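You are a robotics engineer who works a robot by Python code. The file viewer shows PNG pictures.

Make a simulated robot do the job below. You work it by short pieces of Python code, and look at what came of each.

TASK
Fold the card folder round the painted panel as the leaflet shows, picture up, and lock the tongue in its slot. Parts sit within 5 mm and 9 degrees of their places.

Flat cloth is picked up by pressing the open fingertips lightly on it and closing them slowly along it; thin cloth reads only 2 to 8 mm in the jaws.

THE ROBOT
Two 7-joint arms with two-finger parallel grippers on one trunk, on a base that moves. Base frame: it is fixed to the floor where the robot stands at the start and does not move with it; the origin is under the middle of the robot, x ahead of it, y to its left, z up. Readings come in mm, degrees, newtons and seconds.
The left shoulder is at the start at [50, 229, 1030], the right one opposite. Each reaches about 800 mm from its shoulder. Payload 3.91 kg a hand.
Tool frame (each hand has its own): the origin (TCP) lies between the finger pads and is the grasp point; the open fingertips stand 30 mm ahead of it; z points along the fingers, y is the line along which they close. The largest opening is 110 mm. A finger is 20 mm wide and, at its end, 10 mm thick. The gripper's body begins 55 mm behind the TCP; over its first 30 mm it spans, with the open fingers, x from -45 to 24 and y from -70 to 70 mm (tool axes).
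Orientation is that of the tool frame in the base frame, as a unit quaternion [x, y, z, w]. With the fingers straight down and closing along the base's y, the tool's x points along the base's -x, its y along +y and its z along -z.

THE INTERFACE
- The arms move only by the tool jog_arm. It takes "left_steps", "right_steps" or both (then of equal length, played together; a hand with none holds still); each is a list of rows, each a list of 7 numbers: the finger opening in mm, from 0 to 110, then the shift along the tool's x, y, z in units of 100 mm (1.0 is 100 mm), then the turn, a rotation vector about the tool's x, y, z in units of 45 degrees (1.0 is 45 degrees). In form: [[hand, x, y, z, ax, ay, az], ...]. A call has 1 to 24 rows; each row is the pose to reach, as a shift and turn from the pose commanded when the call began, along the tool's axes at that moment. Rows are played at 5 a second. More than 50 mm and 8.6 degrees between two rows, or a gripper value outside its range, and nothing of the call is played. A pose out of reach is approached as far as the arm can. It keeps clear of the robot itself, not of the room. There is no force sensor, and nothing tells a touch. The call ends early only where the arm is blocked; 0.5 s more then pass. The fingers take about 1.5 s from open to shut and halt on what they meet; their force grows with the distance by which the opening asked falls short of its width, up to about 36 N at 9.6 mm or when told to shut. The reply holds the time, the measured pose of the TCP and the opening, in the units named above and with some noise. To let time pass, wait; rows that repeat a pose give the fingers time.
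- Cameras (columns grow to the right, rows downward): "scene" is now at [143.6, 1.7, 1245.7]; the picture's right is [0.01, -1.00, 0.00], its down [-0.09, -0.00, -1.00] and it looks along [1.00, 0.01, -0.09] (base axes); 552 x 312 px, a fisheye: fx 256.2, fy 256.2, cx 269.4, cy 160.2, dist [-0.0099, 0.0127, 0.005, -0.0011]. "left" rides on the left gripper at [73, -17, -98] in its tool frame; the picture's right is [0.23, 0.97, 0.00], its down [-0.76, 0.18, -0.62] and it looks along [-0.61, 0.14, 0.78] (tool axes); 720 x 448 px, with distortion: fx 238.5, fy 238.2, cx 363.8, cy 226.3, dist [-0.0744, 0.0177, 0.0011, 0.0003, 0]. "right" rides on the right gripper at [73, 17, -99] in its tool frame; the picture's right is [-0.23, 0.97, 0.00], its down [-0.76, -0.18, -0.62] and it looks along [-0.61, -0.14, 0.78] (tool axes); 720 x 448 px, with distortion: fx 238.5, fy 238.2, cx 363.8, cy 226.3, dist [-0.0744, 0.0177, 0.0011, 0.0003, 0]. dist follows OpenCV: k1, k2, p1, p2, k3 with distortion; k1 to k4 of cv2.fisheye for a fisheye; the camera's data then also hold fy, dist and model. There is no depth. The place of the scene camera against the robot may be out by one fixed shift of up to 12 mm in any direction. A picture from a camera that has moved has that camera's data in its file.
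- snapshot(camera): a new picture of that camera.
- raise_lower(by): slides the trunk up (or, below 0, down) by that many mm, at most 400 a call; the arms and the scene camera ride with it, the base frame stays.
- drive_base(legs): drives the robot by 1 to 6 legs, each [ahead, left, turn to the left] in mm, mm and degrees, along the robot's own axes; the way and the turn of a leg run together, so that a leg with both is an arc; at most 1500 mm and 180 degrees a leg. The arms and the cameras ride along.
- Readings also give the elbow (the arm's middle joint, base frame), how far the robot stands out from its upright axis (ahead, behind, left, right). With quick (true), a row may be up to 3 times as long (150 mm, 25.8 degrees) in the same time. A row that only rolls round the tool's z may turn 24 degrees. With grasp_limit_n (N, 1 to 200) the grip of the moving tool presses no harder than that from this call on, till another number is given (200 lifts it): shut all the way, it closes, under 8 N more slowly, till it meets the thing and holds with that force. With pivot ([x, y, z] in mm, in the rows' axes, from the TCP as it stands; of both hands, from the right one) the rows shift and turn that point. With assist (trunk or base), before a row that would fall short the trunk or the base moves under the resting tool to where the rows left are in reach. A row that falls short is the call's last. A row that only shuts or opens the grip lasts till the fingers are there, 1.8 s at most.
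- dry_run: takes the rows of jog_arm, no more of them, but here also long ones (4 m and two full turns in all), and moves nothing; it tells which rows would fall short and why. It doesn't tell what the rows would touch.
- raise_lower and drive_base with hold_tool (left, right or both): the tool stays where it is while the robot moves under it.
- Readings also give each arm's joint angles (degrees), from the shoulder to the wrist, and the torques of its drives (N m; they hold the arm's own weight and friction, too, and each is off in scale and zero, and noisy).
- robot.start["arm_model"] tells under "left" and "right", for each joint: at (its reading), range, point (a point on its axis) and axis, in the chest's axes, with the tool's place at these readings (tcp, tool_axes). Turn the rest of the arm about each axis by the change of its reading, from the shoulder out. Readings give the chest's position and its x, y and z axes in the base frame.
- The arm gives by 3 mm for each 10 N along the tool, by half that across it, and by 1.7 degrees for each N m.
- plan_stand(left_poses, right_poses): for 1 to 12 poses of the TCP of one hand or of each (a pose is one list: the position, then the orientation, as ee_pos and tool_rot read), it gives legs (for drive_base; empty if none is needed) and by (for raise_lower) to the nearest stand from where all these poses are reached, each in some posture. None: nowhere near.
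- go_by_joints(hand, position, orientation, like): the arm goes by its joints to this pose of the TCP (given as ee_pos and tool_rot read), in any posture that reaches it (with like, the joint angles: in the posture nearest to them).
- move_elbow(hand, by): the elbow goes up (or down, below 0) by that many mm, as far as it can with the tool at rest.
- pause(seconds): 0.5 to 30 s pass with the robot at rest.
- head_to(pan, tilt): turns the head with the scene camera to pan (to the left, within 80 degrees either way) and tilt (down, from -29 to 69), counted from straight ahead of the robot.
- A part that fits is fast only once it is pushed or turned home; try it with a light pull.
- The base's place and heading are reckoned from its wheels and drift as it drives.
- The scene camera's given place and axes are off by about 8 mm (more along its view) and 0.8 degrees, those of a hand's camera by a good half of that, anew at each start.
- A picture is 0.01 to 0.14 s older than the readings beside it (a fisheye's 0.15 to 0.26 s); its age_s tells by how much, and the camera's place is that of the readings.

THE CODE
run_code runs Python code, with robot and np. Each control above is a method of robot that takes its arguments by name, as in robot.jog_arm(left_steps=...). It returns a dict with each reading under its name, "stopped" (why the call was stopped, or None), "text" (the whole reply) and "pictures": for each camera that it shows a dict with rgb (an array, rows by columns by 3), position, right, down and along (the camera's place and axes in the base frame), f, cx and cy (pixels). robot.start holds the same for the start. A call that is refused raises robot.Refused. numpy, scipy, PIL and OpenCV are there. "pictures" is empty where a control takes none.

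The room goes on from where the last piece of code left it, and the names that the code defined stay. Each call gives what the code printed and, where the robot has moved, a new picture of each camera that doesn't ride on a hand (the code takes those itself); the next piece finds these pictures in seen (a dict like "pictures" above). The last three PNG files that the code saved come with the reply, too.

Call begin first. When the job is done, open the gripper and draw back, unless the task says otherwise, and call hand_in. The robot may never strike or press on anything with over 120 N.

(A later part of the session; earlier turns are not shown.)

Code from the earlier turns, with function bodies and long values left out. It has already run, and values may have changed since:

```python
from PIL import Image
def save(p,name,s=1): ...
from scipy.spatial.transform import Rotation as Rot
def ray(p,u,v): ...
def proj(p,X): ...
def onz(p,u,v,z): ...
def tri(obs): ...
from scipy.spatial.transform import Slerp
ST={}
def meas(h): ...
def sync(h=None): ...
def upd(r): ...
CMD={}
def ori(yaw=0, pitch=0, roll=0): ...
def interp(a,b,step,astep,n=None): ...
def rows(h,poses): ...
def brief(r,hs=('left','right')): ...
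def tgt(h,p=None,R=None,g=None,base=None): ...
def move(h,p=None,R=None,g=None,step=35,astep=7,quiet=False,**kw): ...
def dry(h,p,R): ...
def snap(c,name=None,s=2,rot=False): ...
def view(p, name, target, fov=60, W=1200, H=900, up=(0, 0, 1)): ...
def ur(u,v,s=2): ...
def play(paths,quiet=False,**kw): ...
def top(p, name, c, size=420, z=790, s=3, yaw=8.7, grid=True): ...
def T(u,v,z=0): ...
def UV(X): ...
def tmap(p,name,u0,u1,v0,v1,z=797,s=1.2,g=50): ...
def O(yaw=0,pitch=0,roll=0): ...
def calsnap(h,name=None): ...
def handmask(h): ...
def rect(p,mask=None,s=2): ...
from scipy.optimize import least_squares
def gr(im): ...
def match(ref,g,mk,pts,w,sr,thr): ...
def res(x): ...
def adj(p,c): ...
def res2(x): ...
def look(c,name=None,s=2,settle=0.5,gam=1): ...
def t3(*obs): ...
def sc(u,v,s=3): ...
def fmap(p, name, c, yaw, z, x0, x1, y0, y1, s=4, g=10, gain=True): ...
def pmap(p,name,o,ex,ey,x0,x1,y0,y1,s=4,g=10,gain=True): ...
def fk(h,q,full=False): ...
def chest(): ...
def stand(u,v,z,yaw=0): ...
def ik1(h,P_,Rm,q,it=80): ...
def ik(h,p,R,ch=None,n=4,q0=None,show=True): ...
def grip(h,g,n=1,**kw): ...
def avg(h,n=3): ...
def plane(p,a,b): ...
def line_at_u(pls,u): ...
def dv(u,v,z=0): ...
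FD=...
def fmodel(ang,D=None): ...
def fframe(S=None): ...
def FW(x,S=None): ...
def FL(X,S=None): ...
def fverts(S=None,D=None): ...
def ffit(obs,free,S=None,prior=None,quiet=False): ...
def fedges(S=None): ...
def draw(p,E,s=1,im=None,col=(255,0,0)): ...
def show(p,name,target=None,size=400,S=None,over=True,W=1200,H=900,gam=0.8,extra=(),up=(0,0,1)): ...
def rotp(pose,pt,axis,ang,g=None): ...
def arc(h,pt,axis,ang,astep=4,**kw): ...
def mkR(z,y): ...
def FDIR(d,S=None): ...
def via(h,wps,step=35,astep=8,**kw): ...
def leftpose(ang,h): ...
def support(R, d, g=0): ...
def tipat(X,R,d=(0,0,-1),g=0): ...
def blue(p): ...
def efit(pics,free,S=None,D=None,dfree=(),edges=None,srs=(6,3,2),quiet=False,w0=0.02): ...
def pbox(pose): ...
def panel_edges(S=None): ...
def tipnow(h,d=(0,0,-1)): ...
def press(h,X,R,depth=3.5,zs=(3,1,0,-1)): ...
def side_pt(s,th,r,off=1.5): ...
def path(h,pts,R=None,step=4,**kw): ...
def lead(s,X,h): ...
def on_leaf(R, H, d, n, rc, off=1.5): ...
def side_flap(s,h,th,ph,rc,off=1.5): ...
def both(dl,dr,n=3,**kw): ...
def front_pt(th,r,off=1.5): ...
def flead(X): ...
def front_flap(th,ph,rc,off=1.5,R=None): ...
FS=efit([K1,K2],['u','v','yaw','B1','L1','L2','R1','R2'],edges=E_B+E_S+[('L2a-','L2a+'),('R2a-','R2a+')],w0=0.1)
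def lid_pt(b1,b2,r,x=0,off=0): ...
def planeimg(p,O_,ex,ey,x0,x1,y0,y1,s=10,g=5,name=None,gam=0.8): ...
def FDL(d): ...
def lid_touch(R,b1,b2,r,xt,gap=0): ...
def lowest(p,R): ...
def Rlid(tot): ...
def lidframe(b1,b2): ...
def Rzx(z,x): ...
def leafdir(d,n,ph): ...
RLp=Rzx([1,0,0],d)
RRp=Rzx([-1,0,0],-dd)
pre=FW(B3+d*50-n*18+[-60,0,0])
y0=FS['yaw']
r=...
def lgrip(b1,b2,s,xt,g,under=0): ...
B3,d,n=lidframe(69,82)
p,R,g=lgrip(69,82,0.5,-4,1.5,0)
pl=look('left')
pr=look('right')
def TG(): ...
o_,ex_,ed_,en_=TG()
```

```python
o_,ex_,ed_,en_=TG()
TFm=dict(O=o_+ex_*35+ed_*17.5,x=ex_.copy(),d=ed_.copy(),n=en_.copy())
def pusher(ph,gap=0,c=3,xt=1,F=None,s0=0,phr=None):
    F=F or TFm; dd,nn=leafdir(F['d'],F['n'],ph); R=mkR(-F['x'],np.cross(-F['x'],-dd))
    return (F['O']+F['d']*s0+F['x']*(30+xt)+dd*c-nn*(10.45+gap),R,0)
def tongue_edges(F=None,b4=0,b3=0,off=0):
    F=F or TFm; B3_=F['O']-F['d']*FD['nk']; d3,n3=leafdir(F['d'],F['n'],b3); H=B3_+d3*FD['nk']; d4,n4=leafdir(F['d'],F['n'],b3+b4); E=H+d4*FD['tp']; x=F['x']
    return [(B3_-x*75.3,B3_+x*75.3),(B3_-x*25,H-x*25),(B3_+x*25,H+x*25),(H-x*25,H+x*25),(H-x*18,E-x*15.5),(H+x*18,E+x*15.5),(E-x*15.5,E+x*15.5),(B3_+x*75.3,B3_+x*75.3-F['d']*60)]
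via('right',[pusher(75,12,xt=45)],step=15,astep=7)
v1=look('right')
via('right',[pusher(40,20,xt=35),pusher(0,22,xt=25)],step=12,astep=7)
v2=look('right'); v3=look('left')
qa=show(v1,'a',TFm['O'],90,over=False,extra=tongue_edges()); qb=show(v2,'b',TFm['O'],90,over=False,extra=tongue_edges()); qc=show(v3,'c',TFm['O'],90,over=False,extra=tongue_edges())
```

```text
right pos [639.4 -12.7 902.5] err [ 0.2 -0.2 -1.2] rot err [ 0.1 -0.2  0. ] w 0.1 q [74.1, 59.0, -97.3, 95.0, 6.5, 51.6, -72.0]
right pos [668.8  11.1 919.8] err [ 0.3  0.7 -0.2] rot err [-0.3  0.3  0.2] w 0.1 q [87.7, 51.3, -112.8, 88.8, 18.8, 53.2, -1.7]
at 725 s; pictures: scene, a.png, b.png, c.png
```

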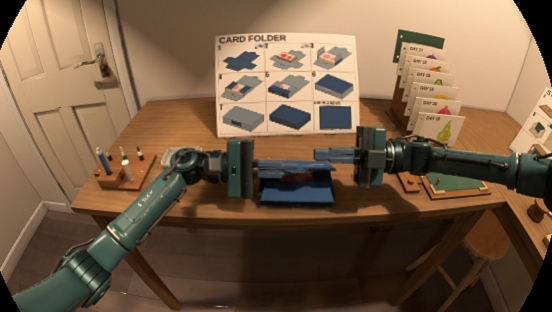

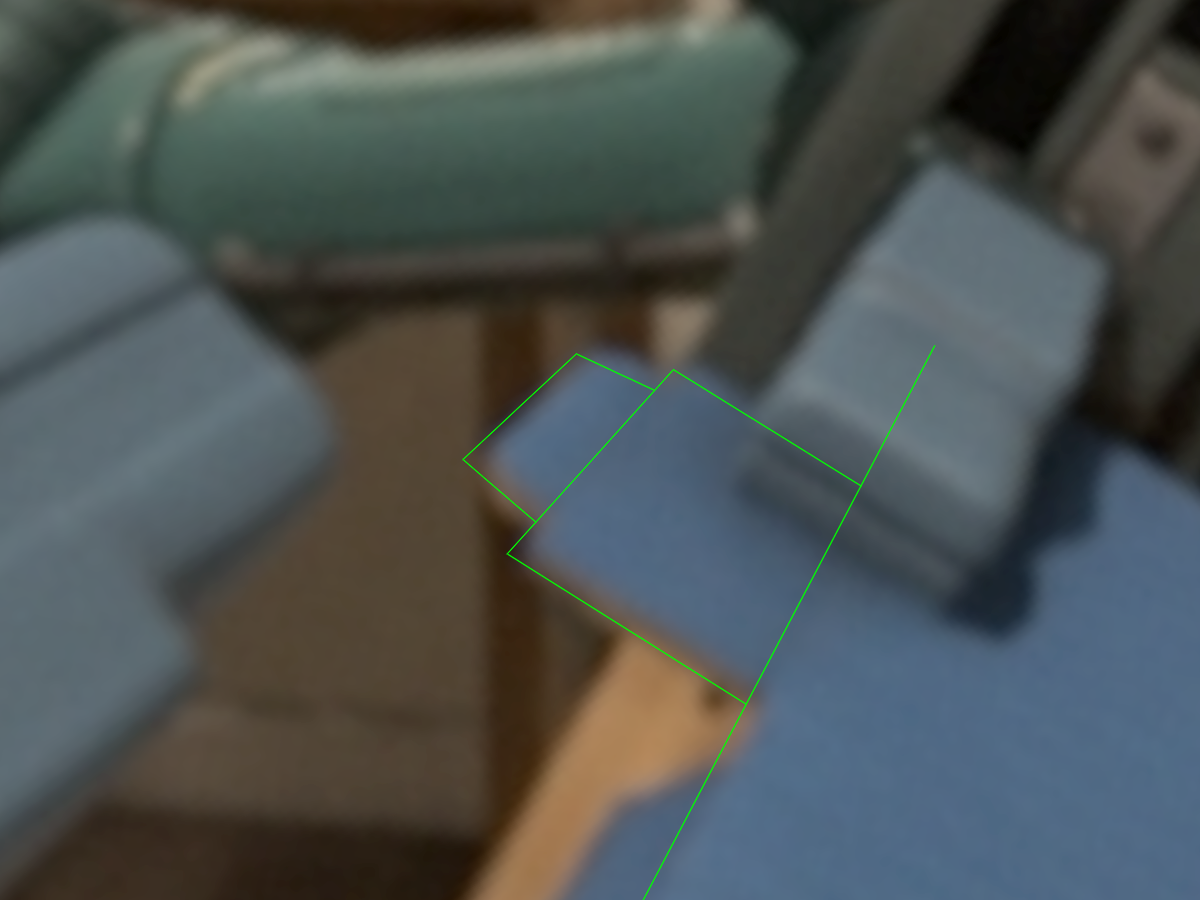

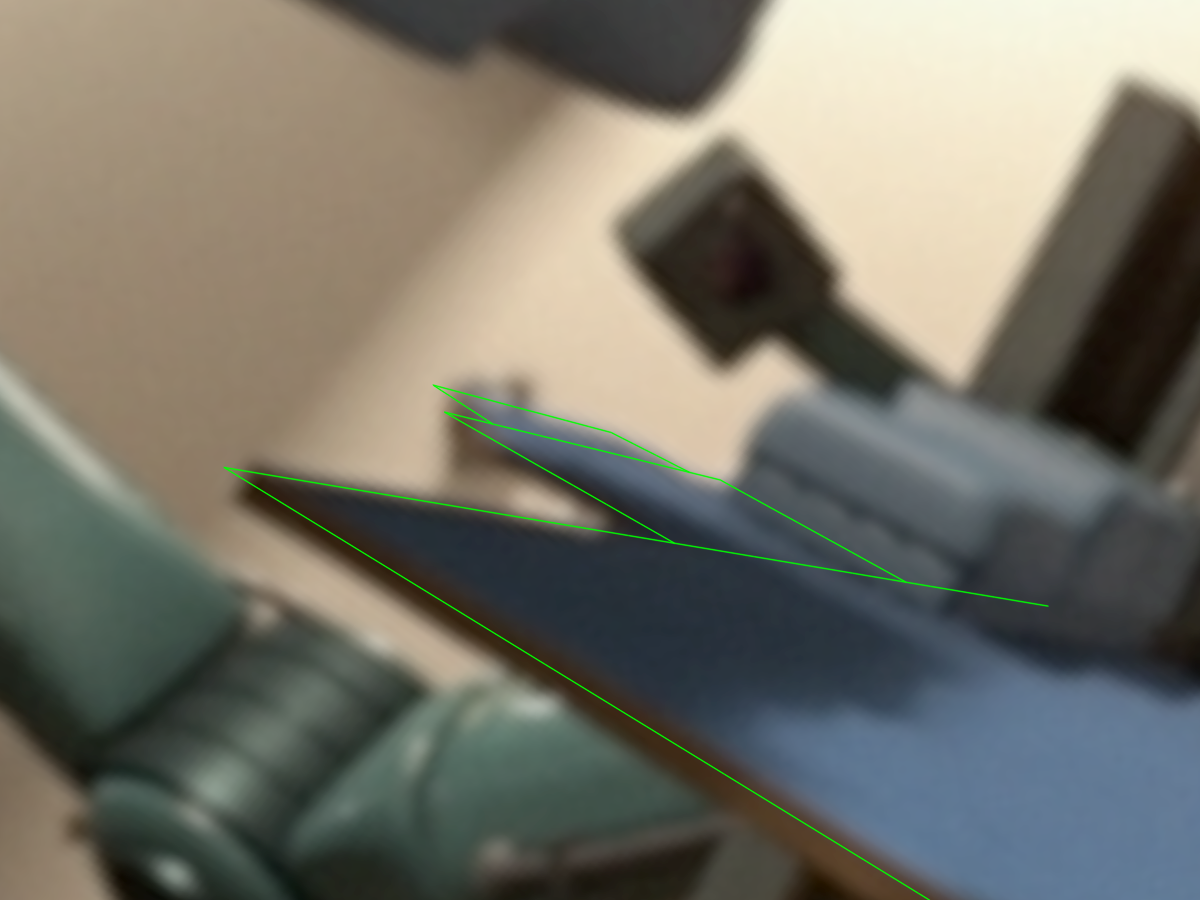

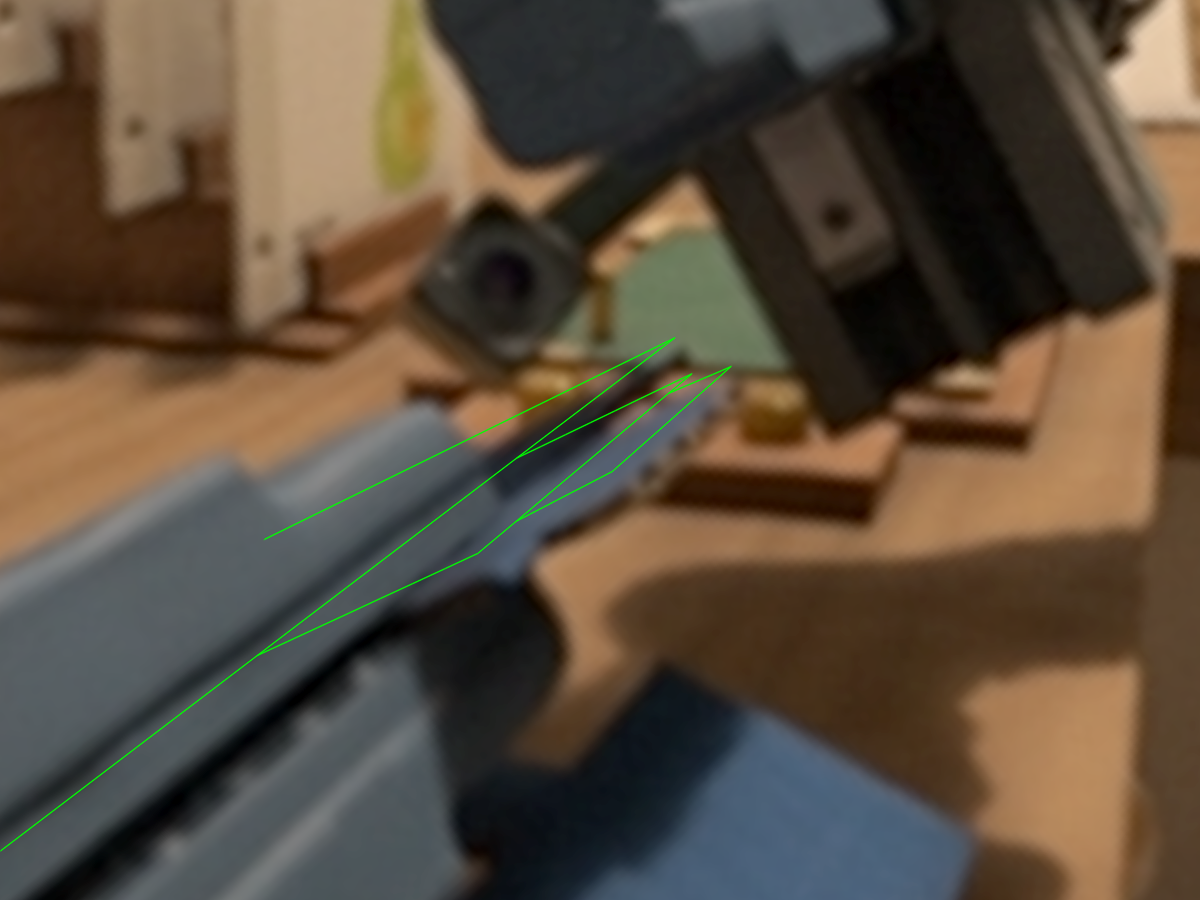

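```python
TFm['O']=TFm['O']+TFm['n']*0.6-TFm['d']*0.9
via('right',[pusher(5,12,xt=2),pusher(5,4,xt=2)],step=6)
tq0=avg('right') if False else ST['r']['right_joint torques']
via('right',[pusher(8,0,xt=2)],step=1.5)
v0=look('left')
r=play({'right':[list(pusher(ph,0,xt=2)) for ph in range(12,61,4)]})
print(tq0,r['right_joint torques'])
v1=look('left'); v2=look('right')
show(v0,'a',TFm['O'],70,over=False); show(v1,'b',TFm['O'],70,over=False,extra=tongue_edges(b4=60)); show(v2,'c',TFm['O'],70,over=False,extra=tongue_edges(b4=60));
```

```text
right pos [656.3  32.6 903.9] err [-0.5  0.2  0.2] rot err [-0.   0.1 -0.1] w 0.1 q [87.0, 49.4, -113.5, 91.3, 21.5, 49.7, -10.6]
right pos [655.8  32.3 899.2] err [ 1.2  0.1 -0.9] rot err [-0.2 -0.1  0. ] w 0.1 q [85.9, 49.6, -112.7, 91.5, 20.6, 49.3, -13.7]
right pos [645.8  30.8 896.2] err [ 0.1 -0.5 -0.5] rot err [ 0.3 -0.2  0.3] w 0.1 q [74.4, 52.0, -98.4, 92.6, 8.8, 47.5, -59.0]
[10.94, 0.57, 7.38, 0.33, 0.48, 0.69, -0.1] [9.12, 2.34, 5.79, 0.9, 0.03, -0.01, -0.12]
at 732 s; pictures: scene, a.png, b.png, c.png
```

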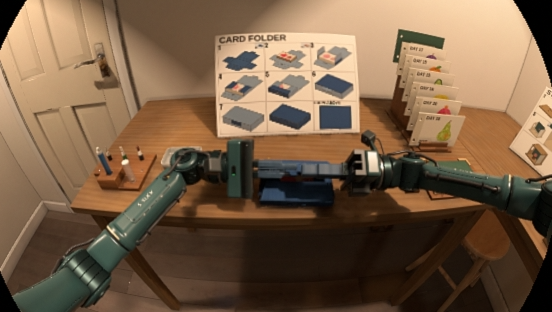

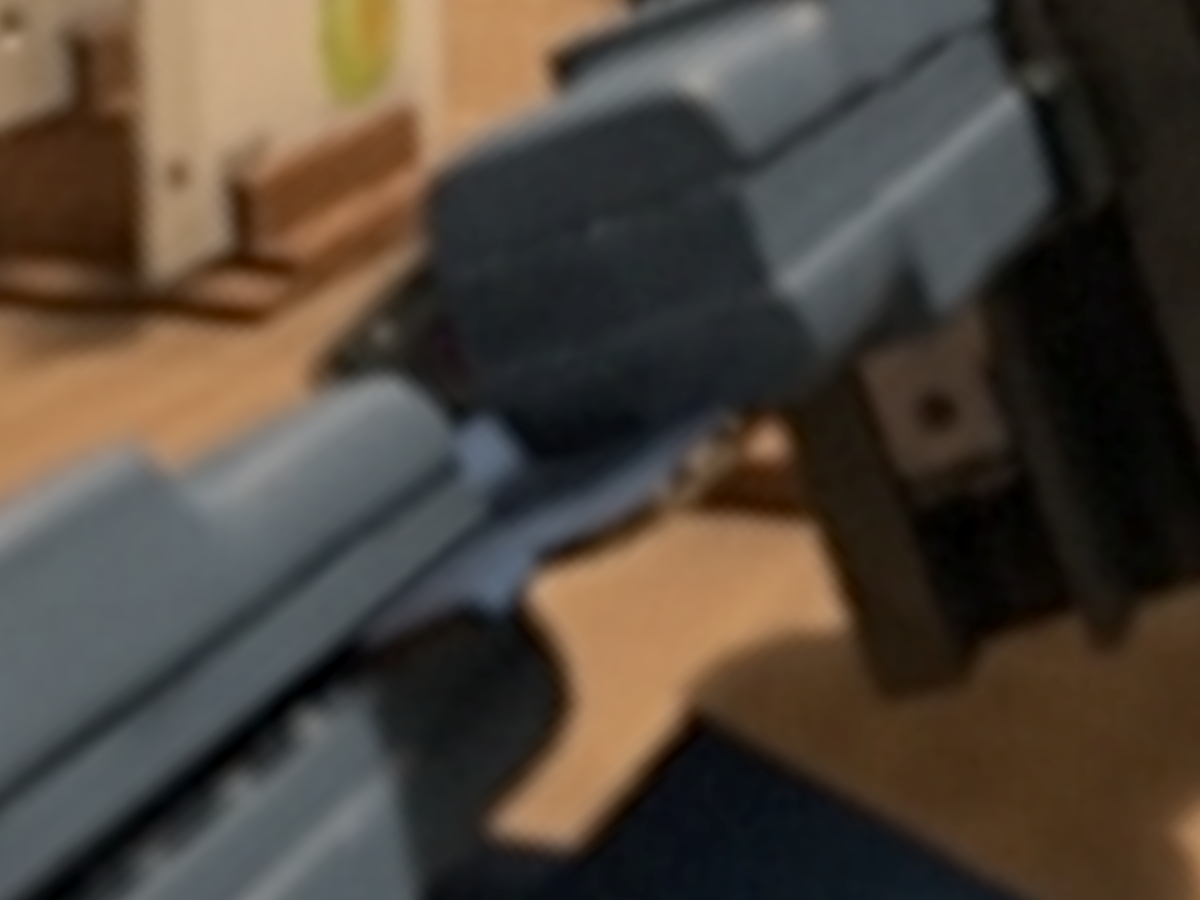

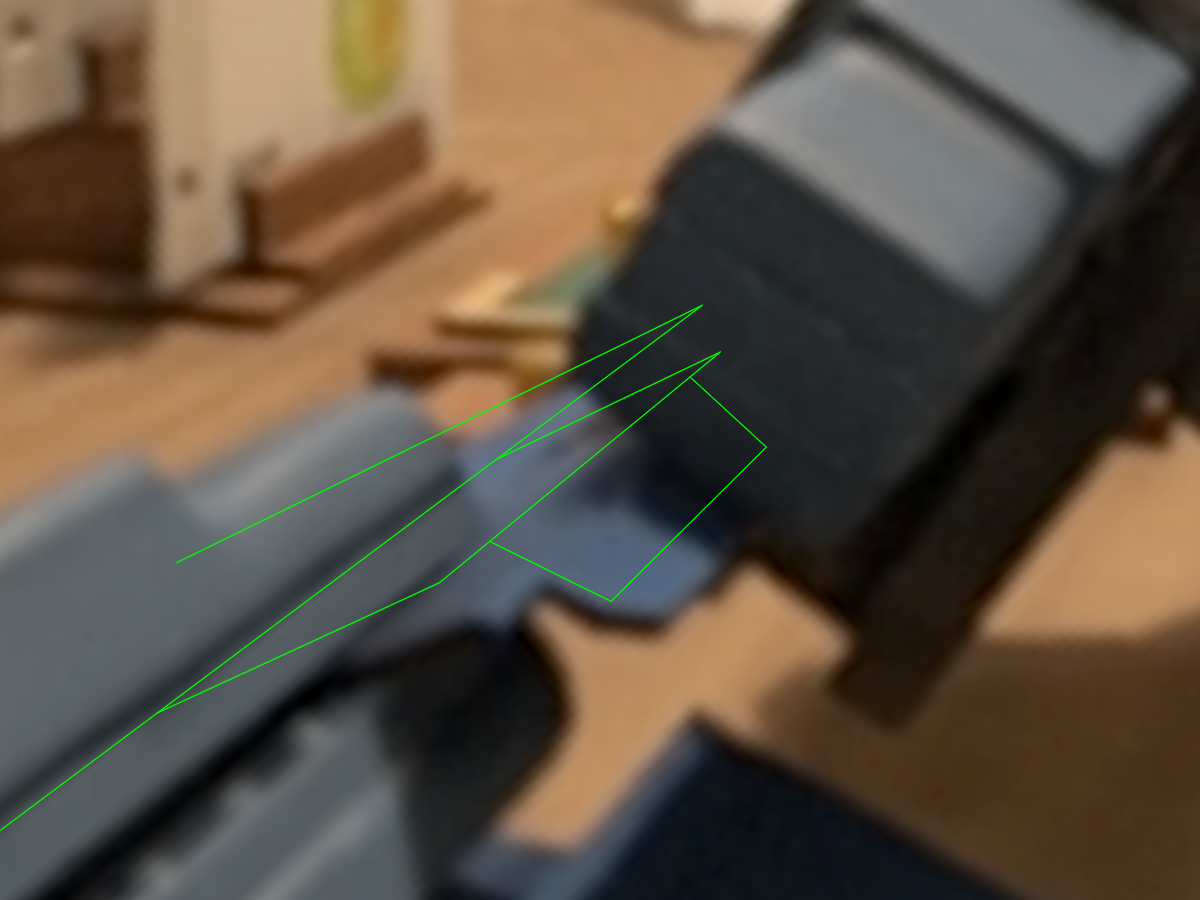

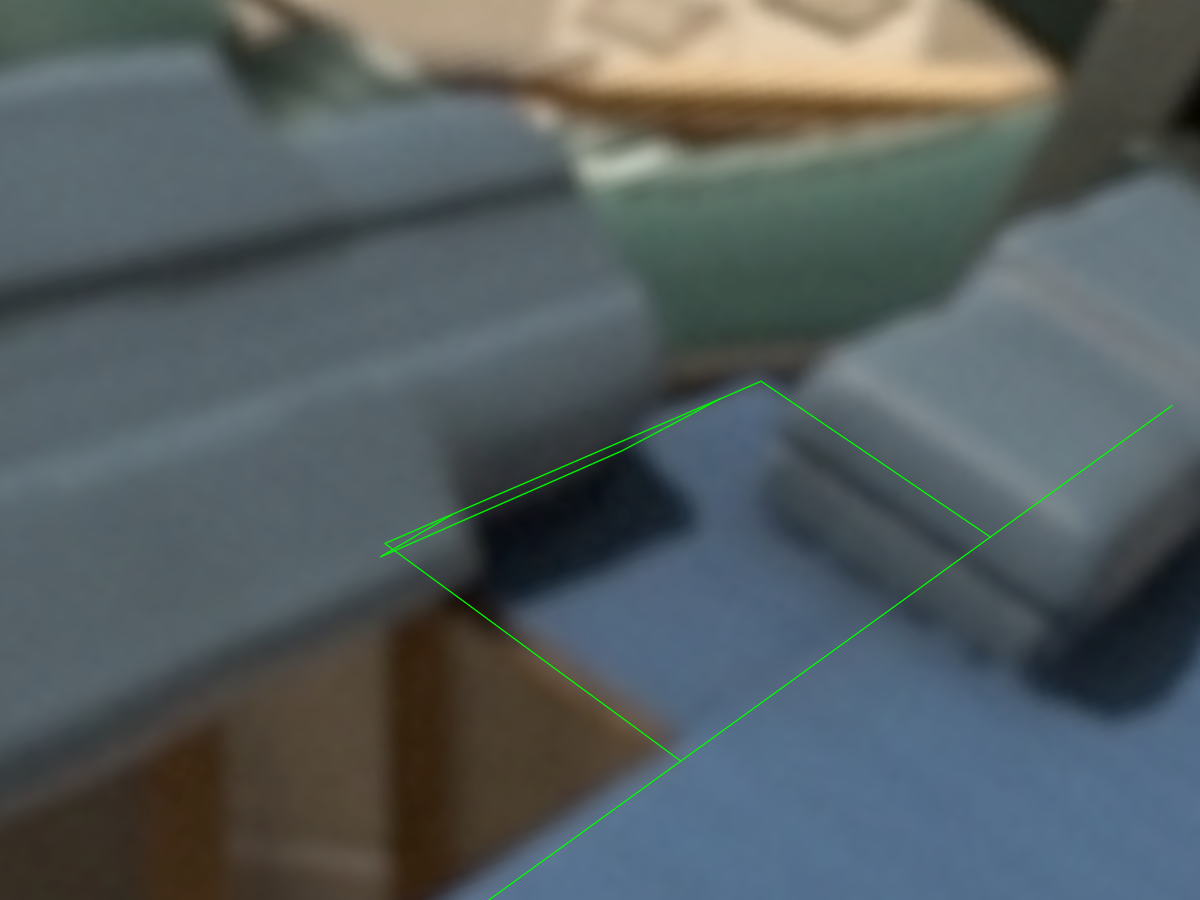

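```python
def prof(p,x=-17,name=None,rng=(-14,14,-14,8),s=22,gam=0.7):
    tp_,tR=p['tcp']; M=tR.as_matrix()
    return planeimg(p,tp_+M[:,2]*(35+x)+M[:,0]*18,M[:,0],-M[:,1],*rng,s=s,g=2,name=name,gam=gam)
i0=prof(v3); i1=prof(v1)
r=play({'right':[list(pusher(ph,-0.5,xt=2)) for ph in range(64,101,4)]})
print(r['right_joint torques'],r['left_joint torques'])
v4=look('left'); i2=prof(v4)
Image.fromarray(np.vstack([np.hstack([i0,i1]),np.hstack([i2,i2*0])])).save('a.png')
show(v4,'b',TFm['O'],70,over=False);
```

```text
right pos [642.3  31.1 890.8] err [-1.   0.   1.1] rot err [ 0.1 -0.5  0.1] w 0.1 q [67.4, 52.5, -89.8, 93.1, 1.6, 46.6, -94.6]
[8.89, 3.46, 6.01, 0.54, 0.11, -0.45, -0.12] [13.98, -2.84, 4.69, 4.69, 1.93, -0.12, -0.04]
at 735 s; pictures: scene, a.png, b.png
```

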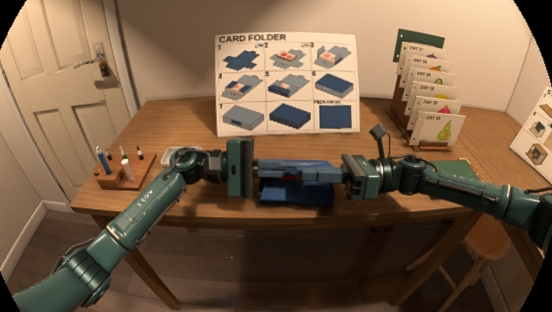

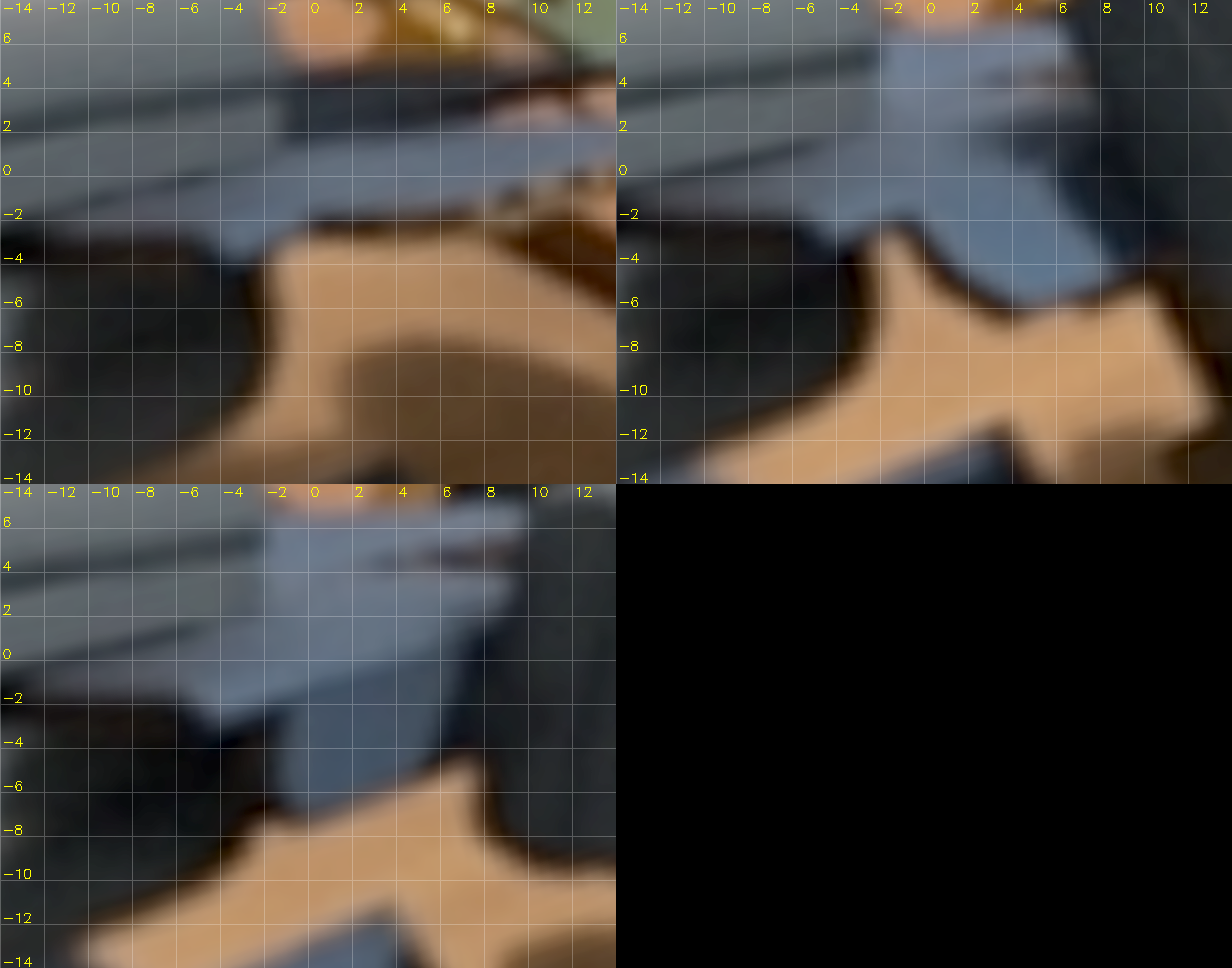

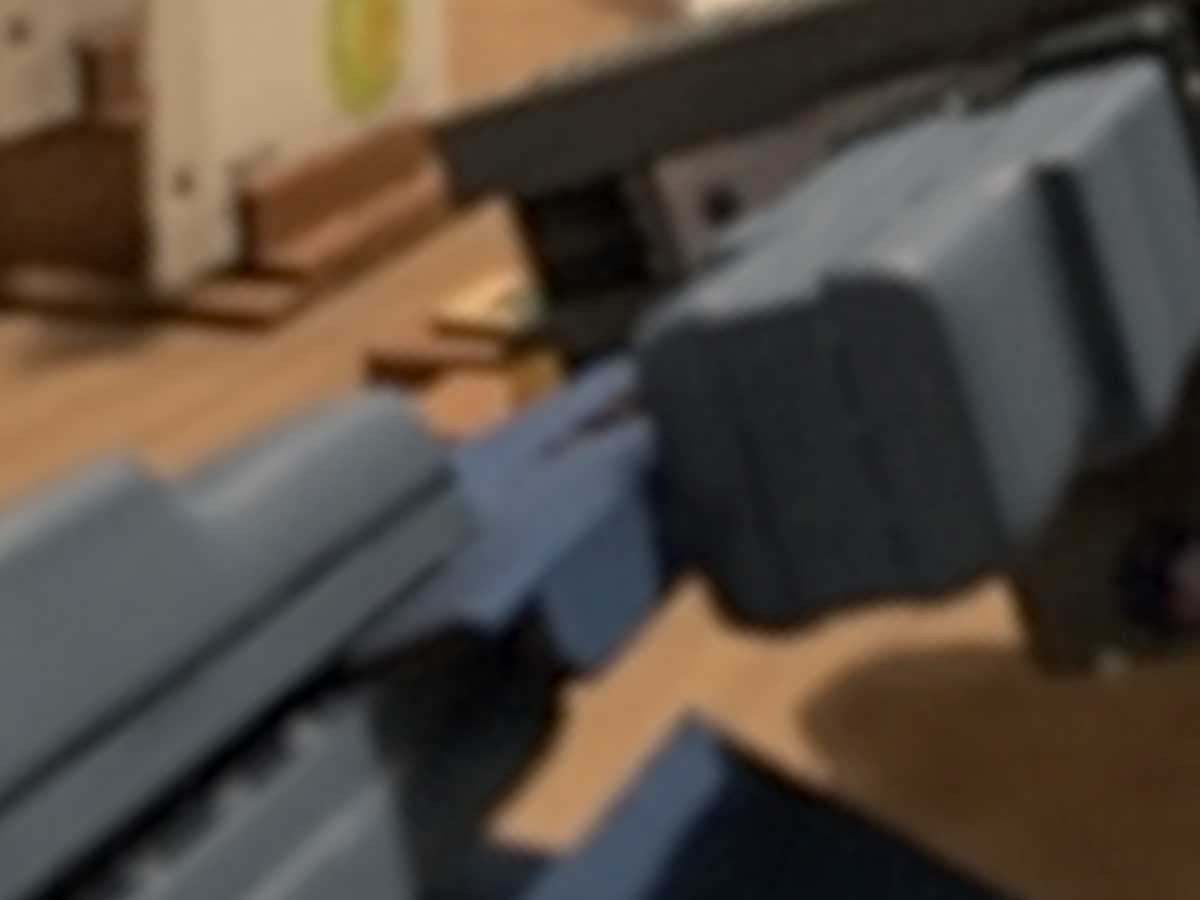

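```python
r=play({'right':[list(pusher(ph,-0.5,xt=2)) for ph in (104,108,112,115,118,120,122)]})
print(r['right_joint torques'],r['left_joint torques'])
v5=look('left',settle=1.0); i3=prof(v5)
via('right',[pusher(110,1,xt=2),pusher(95,6,xt=2),pusher(85,14,xt=10)],step=3,astep=5)
v6=look('left',settle=2); i4=prof(v6); v7=look('right')
Image.fromarray(np.hstack([i3,i4])).save('a.png')
show(v6,'b',TFm['O'],70,over=False); show(v7,'c',TFm['O'],70,over=False,extra=tongue_edges(b4=100));
```

```text
right pos [643.1  32.2 885.8] err [-0.8  1.1  0. ] rot err [-0.1  0.2  0.1] w 0.1 q [62.4, 52.1, -83.5, 92.7, -3.6, 46.9, -112.9]
[9.83, 3.94, 7.01, 0.87, 0.32, -0.49, -0.05] [13.6, -1.99, 4.21, 4.36, 1.54, 0.04, -0.11]
right pos [633.   21.6 899.6] err [ 0.4 -0.4 -0.9] rot err [-0.1  0.1 -0.2] w 0.1 q [70.5, 55.6, -92.8, 96.8, 3.9, 46.0, -80.0]
at 742 s; pictures: scene, a.png, b.png, c.png
```

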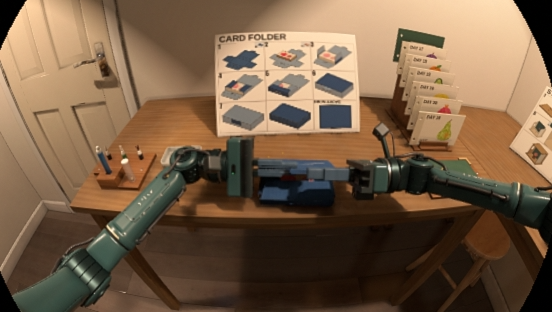

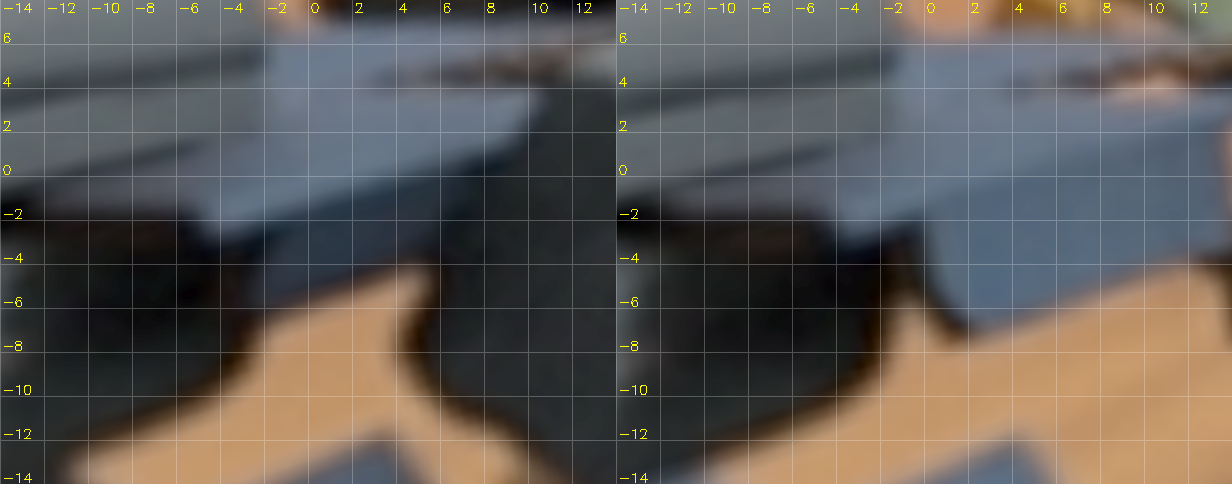

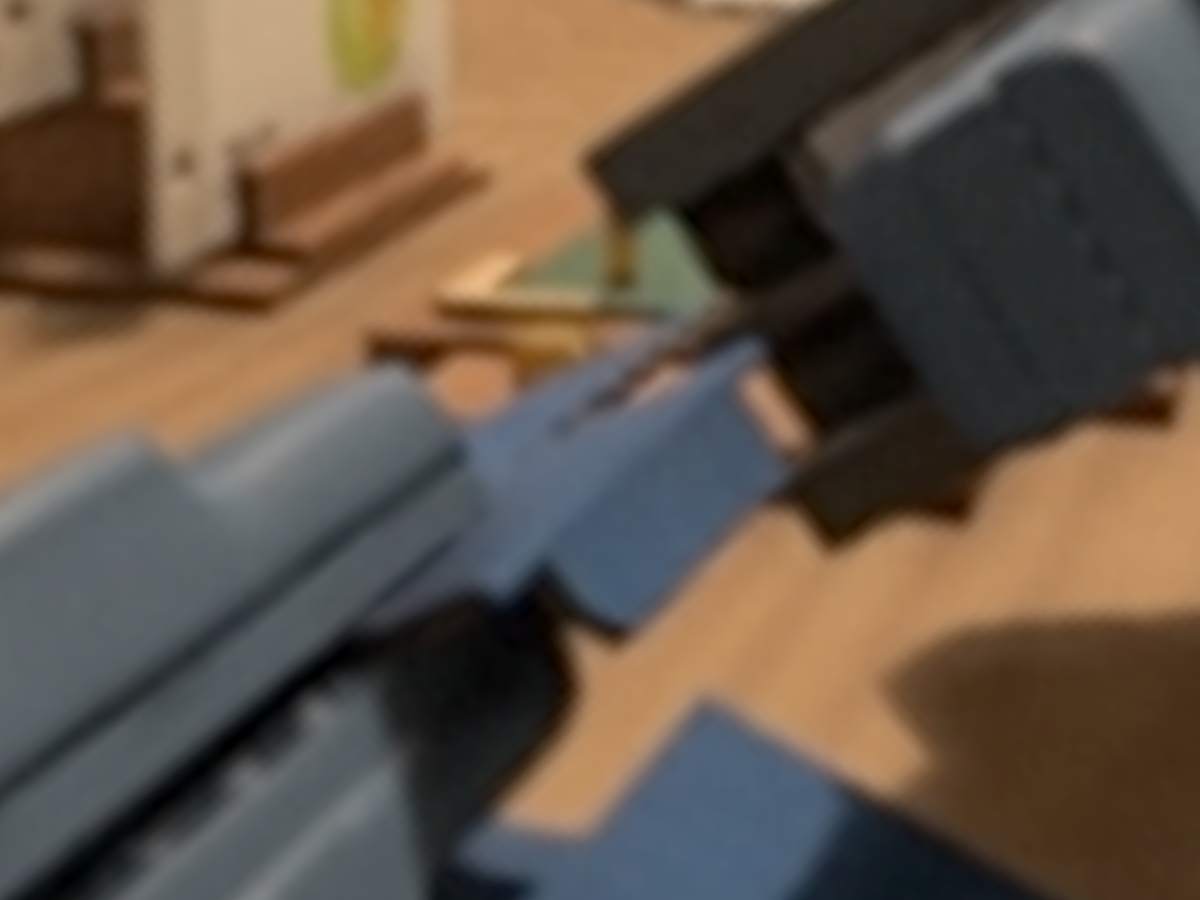

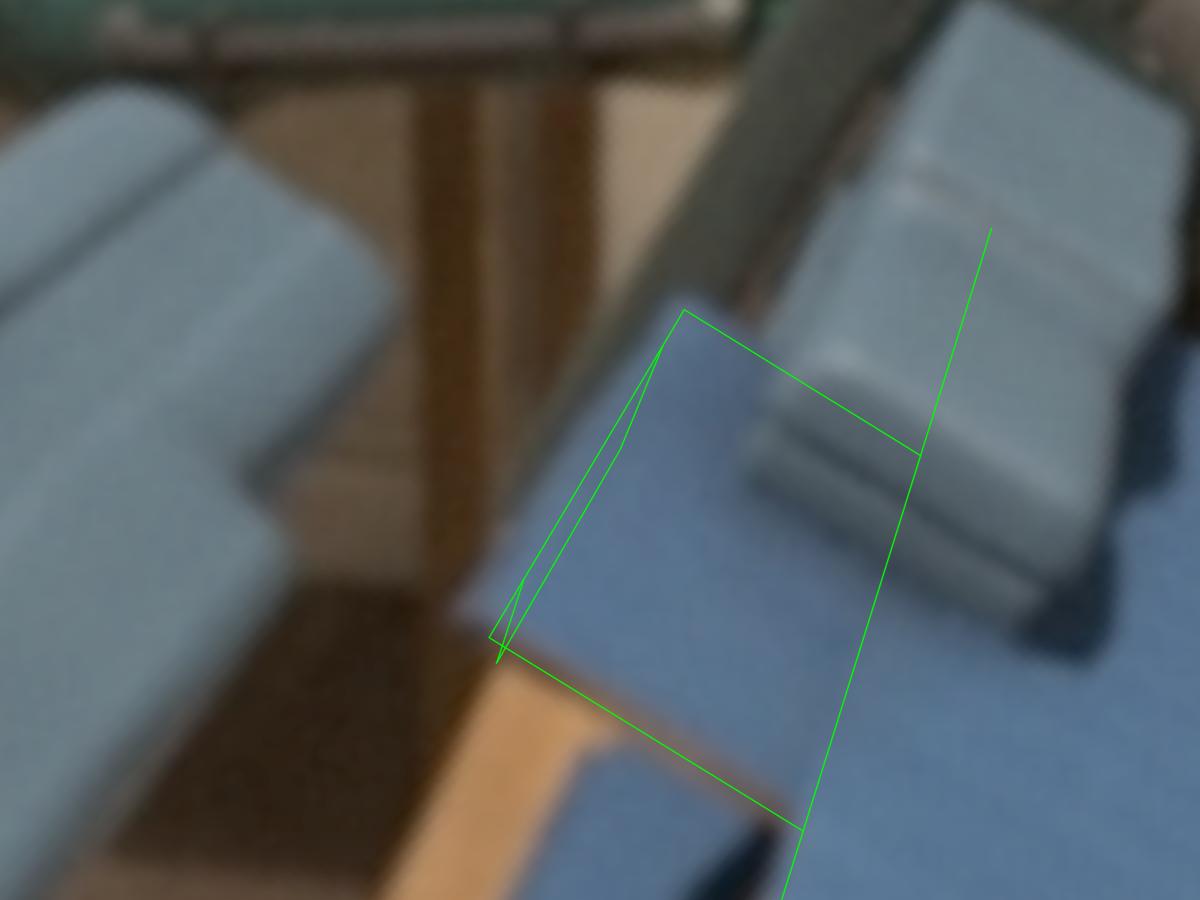

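```python
qb=show(v6,None,TFm['O'],70,over=False)
def fit_tip(q,pts,F):
    def f(x):
        H=F['O']+F['d']*x[0]+F['n']*x[1]; d4,_=leafdir(F['d'],F['n'],x[2]); E=H+d4*x[4]; X=F['x']
        P_=np.array([H-X*18,E-X*x[3],H+X*18,E+X*x[3]])
        return np.r_[(proj(q,P_)-np.array(pts)).ravel(),(x[3]-15.5)*1,(x[4]-6.8)*3]
    s=least_squares(f,[0,0,90,15.5,6.8]); print(np.round(s.x,1),np.round(s.fun,0)); return s.x
fit_tip(qb,[(548,572),(628,628),(738,378),(787,468)],TFm)
```

```text
[ 2.5  2.2 76.5 15.8  5.6] [  0. -10.   3.   2.  -1.  11.  -3.  -2.   0.  -4.]
at 742 s; pictures: none, as the robot has not moved
```

```python
via('right',[pusher(85,5,xt=2),pusher(88,0,xt=2)],step=4,astep=5)
r=play({'right':[list(pusher(ph,-0.5,xt=2)) for ph in (94,100,106,112,118,123,127,131,134,136,138)]})
print(r['right_joint torques'],r['left_joint torques'])
v5=look('left',settle=1.5); i3=prof(v5)
via('right',[pusher(125,0.5,xt=2),pusher(105,5,xt=2),pusher(90,14,xt=14)],step=3,astep=5)
v6=look('left',settle=2); i4=prof(v6); v7=look('right')
Image.fromarray(np.hstack([i3,i4])).save('a.png')
qb=show(v6,'b',TFm['O'],70,over=False);
```

```text
right pos [642.3  32.6 892.3] err [-0.9  1.5  0.2] rot err [-0.3 -0.2  0.1] w 0.1 q [69.4, 52.6, -91.8, 93.3, 2.8, 46.6, -82.7]
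right pos [646.2  32.9 882.8] err [ 1.   1.6 -0.4] rot err [-0.  -0.3  0. ] w 0.1 q [60.8, 51.5, -81.4, 91.8, -5.6, 47.5, -128.0]
[10.47, 3.85, 7.82, 1.29, 0.69, -0.42, -0.1] [12.77, -1.67, 3.55, 4.3, 1.34, 0.25, -0.22]
right pos [633.1  19.  897.7] err [ 1.   1.1 -0.9] rot err [-0.3 -0.  -0.3] w 0.1 q [71.3, 56.1, -93.8, 97.1, 4.5, 46.0, -85.6]
at 754 s; pictures: scene, a.png, b.png
```

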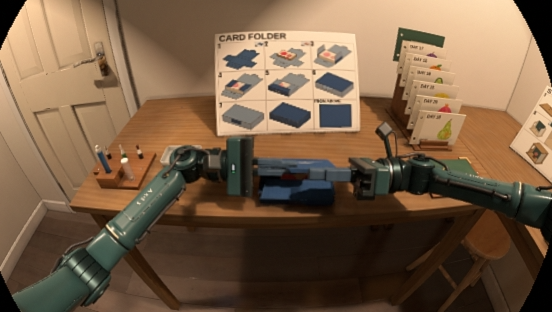

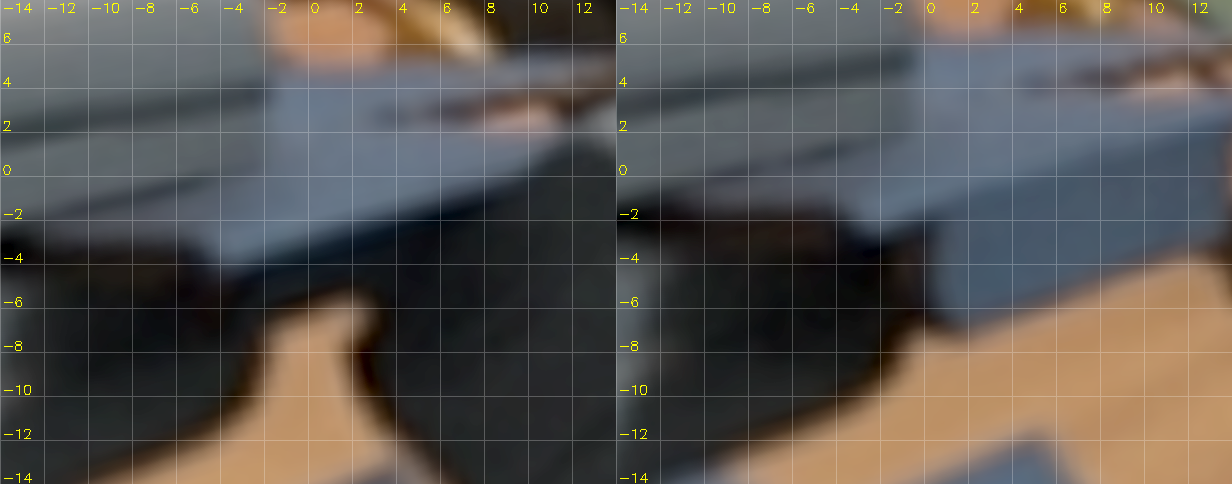

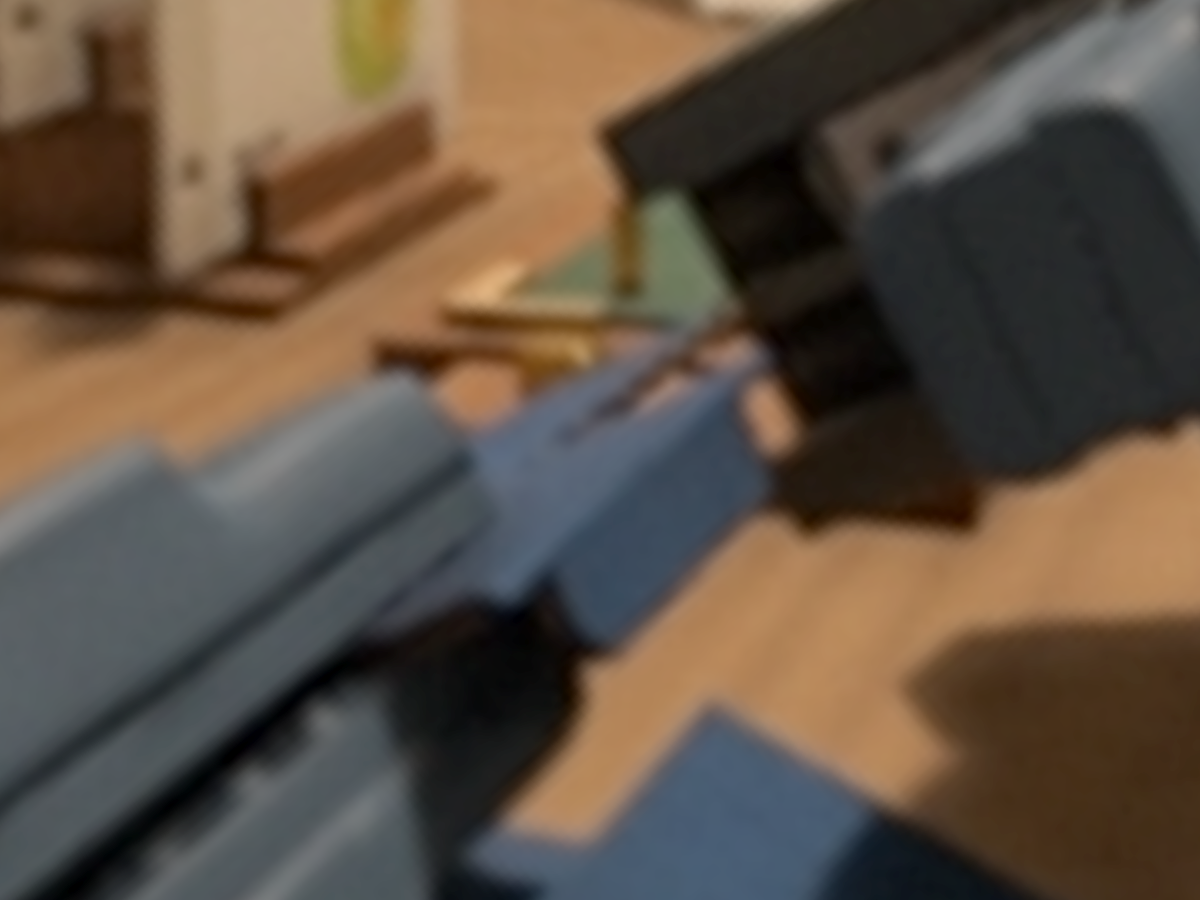

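```python
fit_tip(qb,[(556,578),(603,648),(740,382),(772,495)],TFm)
via('right',[pusher(60,20,xt=20)],step=10,astep=6)
c=CMD['left']; M=c[1].as_matrix(); p0=c[0].copy()
move('left',p0-M[:,1]*3,c[1],8,step=1.2); grip('left',8,2)
move('left',p0-M[:,1]*3-M[:,2]*30-M[:,0]*13.5,c[1],8,step=6)
move('left',p0-M[:,2]*30-M[:,0]*13.5,c[1],0,step=1.0,grasp_limit_n=18); grip('left',0,4,grasp_limit_n=18)
T3=dict(TFm); T3['O']=TFm['O']-TFm['d']*18.5
via('right',[pusher(25,16,c=14,xt=12,F=T3)],step=10,astep=6)
v1=look('left'); v2=look('right')
show(v1,'a',TFm['O']-TFm['d']*8,90,over=False,extra=tongue_edges(b4=92)); show(v2,'b',TFm['O']-TFm['d']*8,90,over=False,extra=tongue_edges(b4=92));
```

```text
[ 2.6  2.6 96.7 15.6  5.8] [ -3. -11.   6.   6.   3.  13.  -7.  -6.   0.  -3.]
right pos [638.4  12.8 913.5] err [ 1.1  0.4 -0.4] rot err [ 0.2  0.3 -0.3] w 0.1 q [77.2, 56.8, -99.1, 97.1, 8.6, 47.3, -56.6]
left pos [662.3 100.2 883.3] err [-0.1  1.2 -0.3] rot err [ 0.1  0.2 -0.2] w 7.5 q [41.2, 18.7, -40.8, 78.6, -57.9, 60.0, -137.9]
left width 7.5
left pos [671.7 131.  877.1] err [0.6 1.  0. ] rot err [0.  0.2 0. ] w 7.5 q [41.6, 20.2, -38.9, 74.8, -55.7, 64.4, -140.7]
left pos [671.3 131.  875.7] err [1.6 1.1 1.3] rot err [ 0.   0.3 -0.1] w 1.4 q [41.3, 20.3, -38.9, 74.9, -55.8, 64.3, -140.8]
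left width 1.4
right pos [658.1  22.9 907.3] err [-0.6  0.4 -0.3] rot err [-0.2 -0.1  0.1] w 0.1 q [82.5, 51.6, -106.9, 90.8, 15.0, 50.0, -25.9]
at 763 s; pictures: scene, a.png, b.png
```

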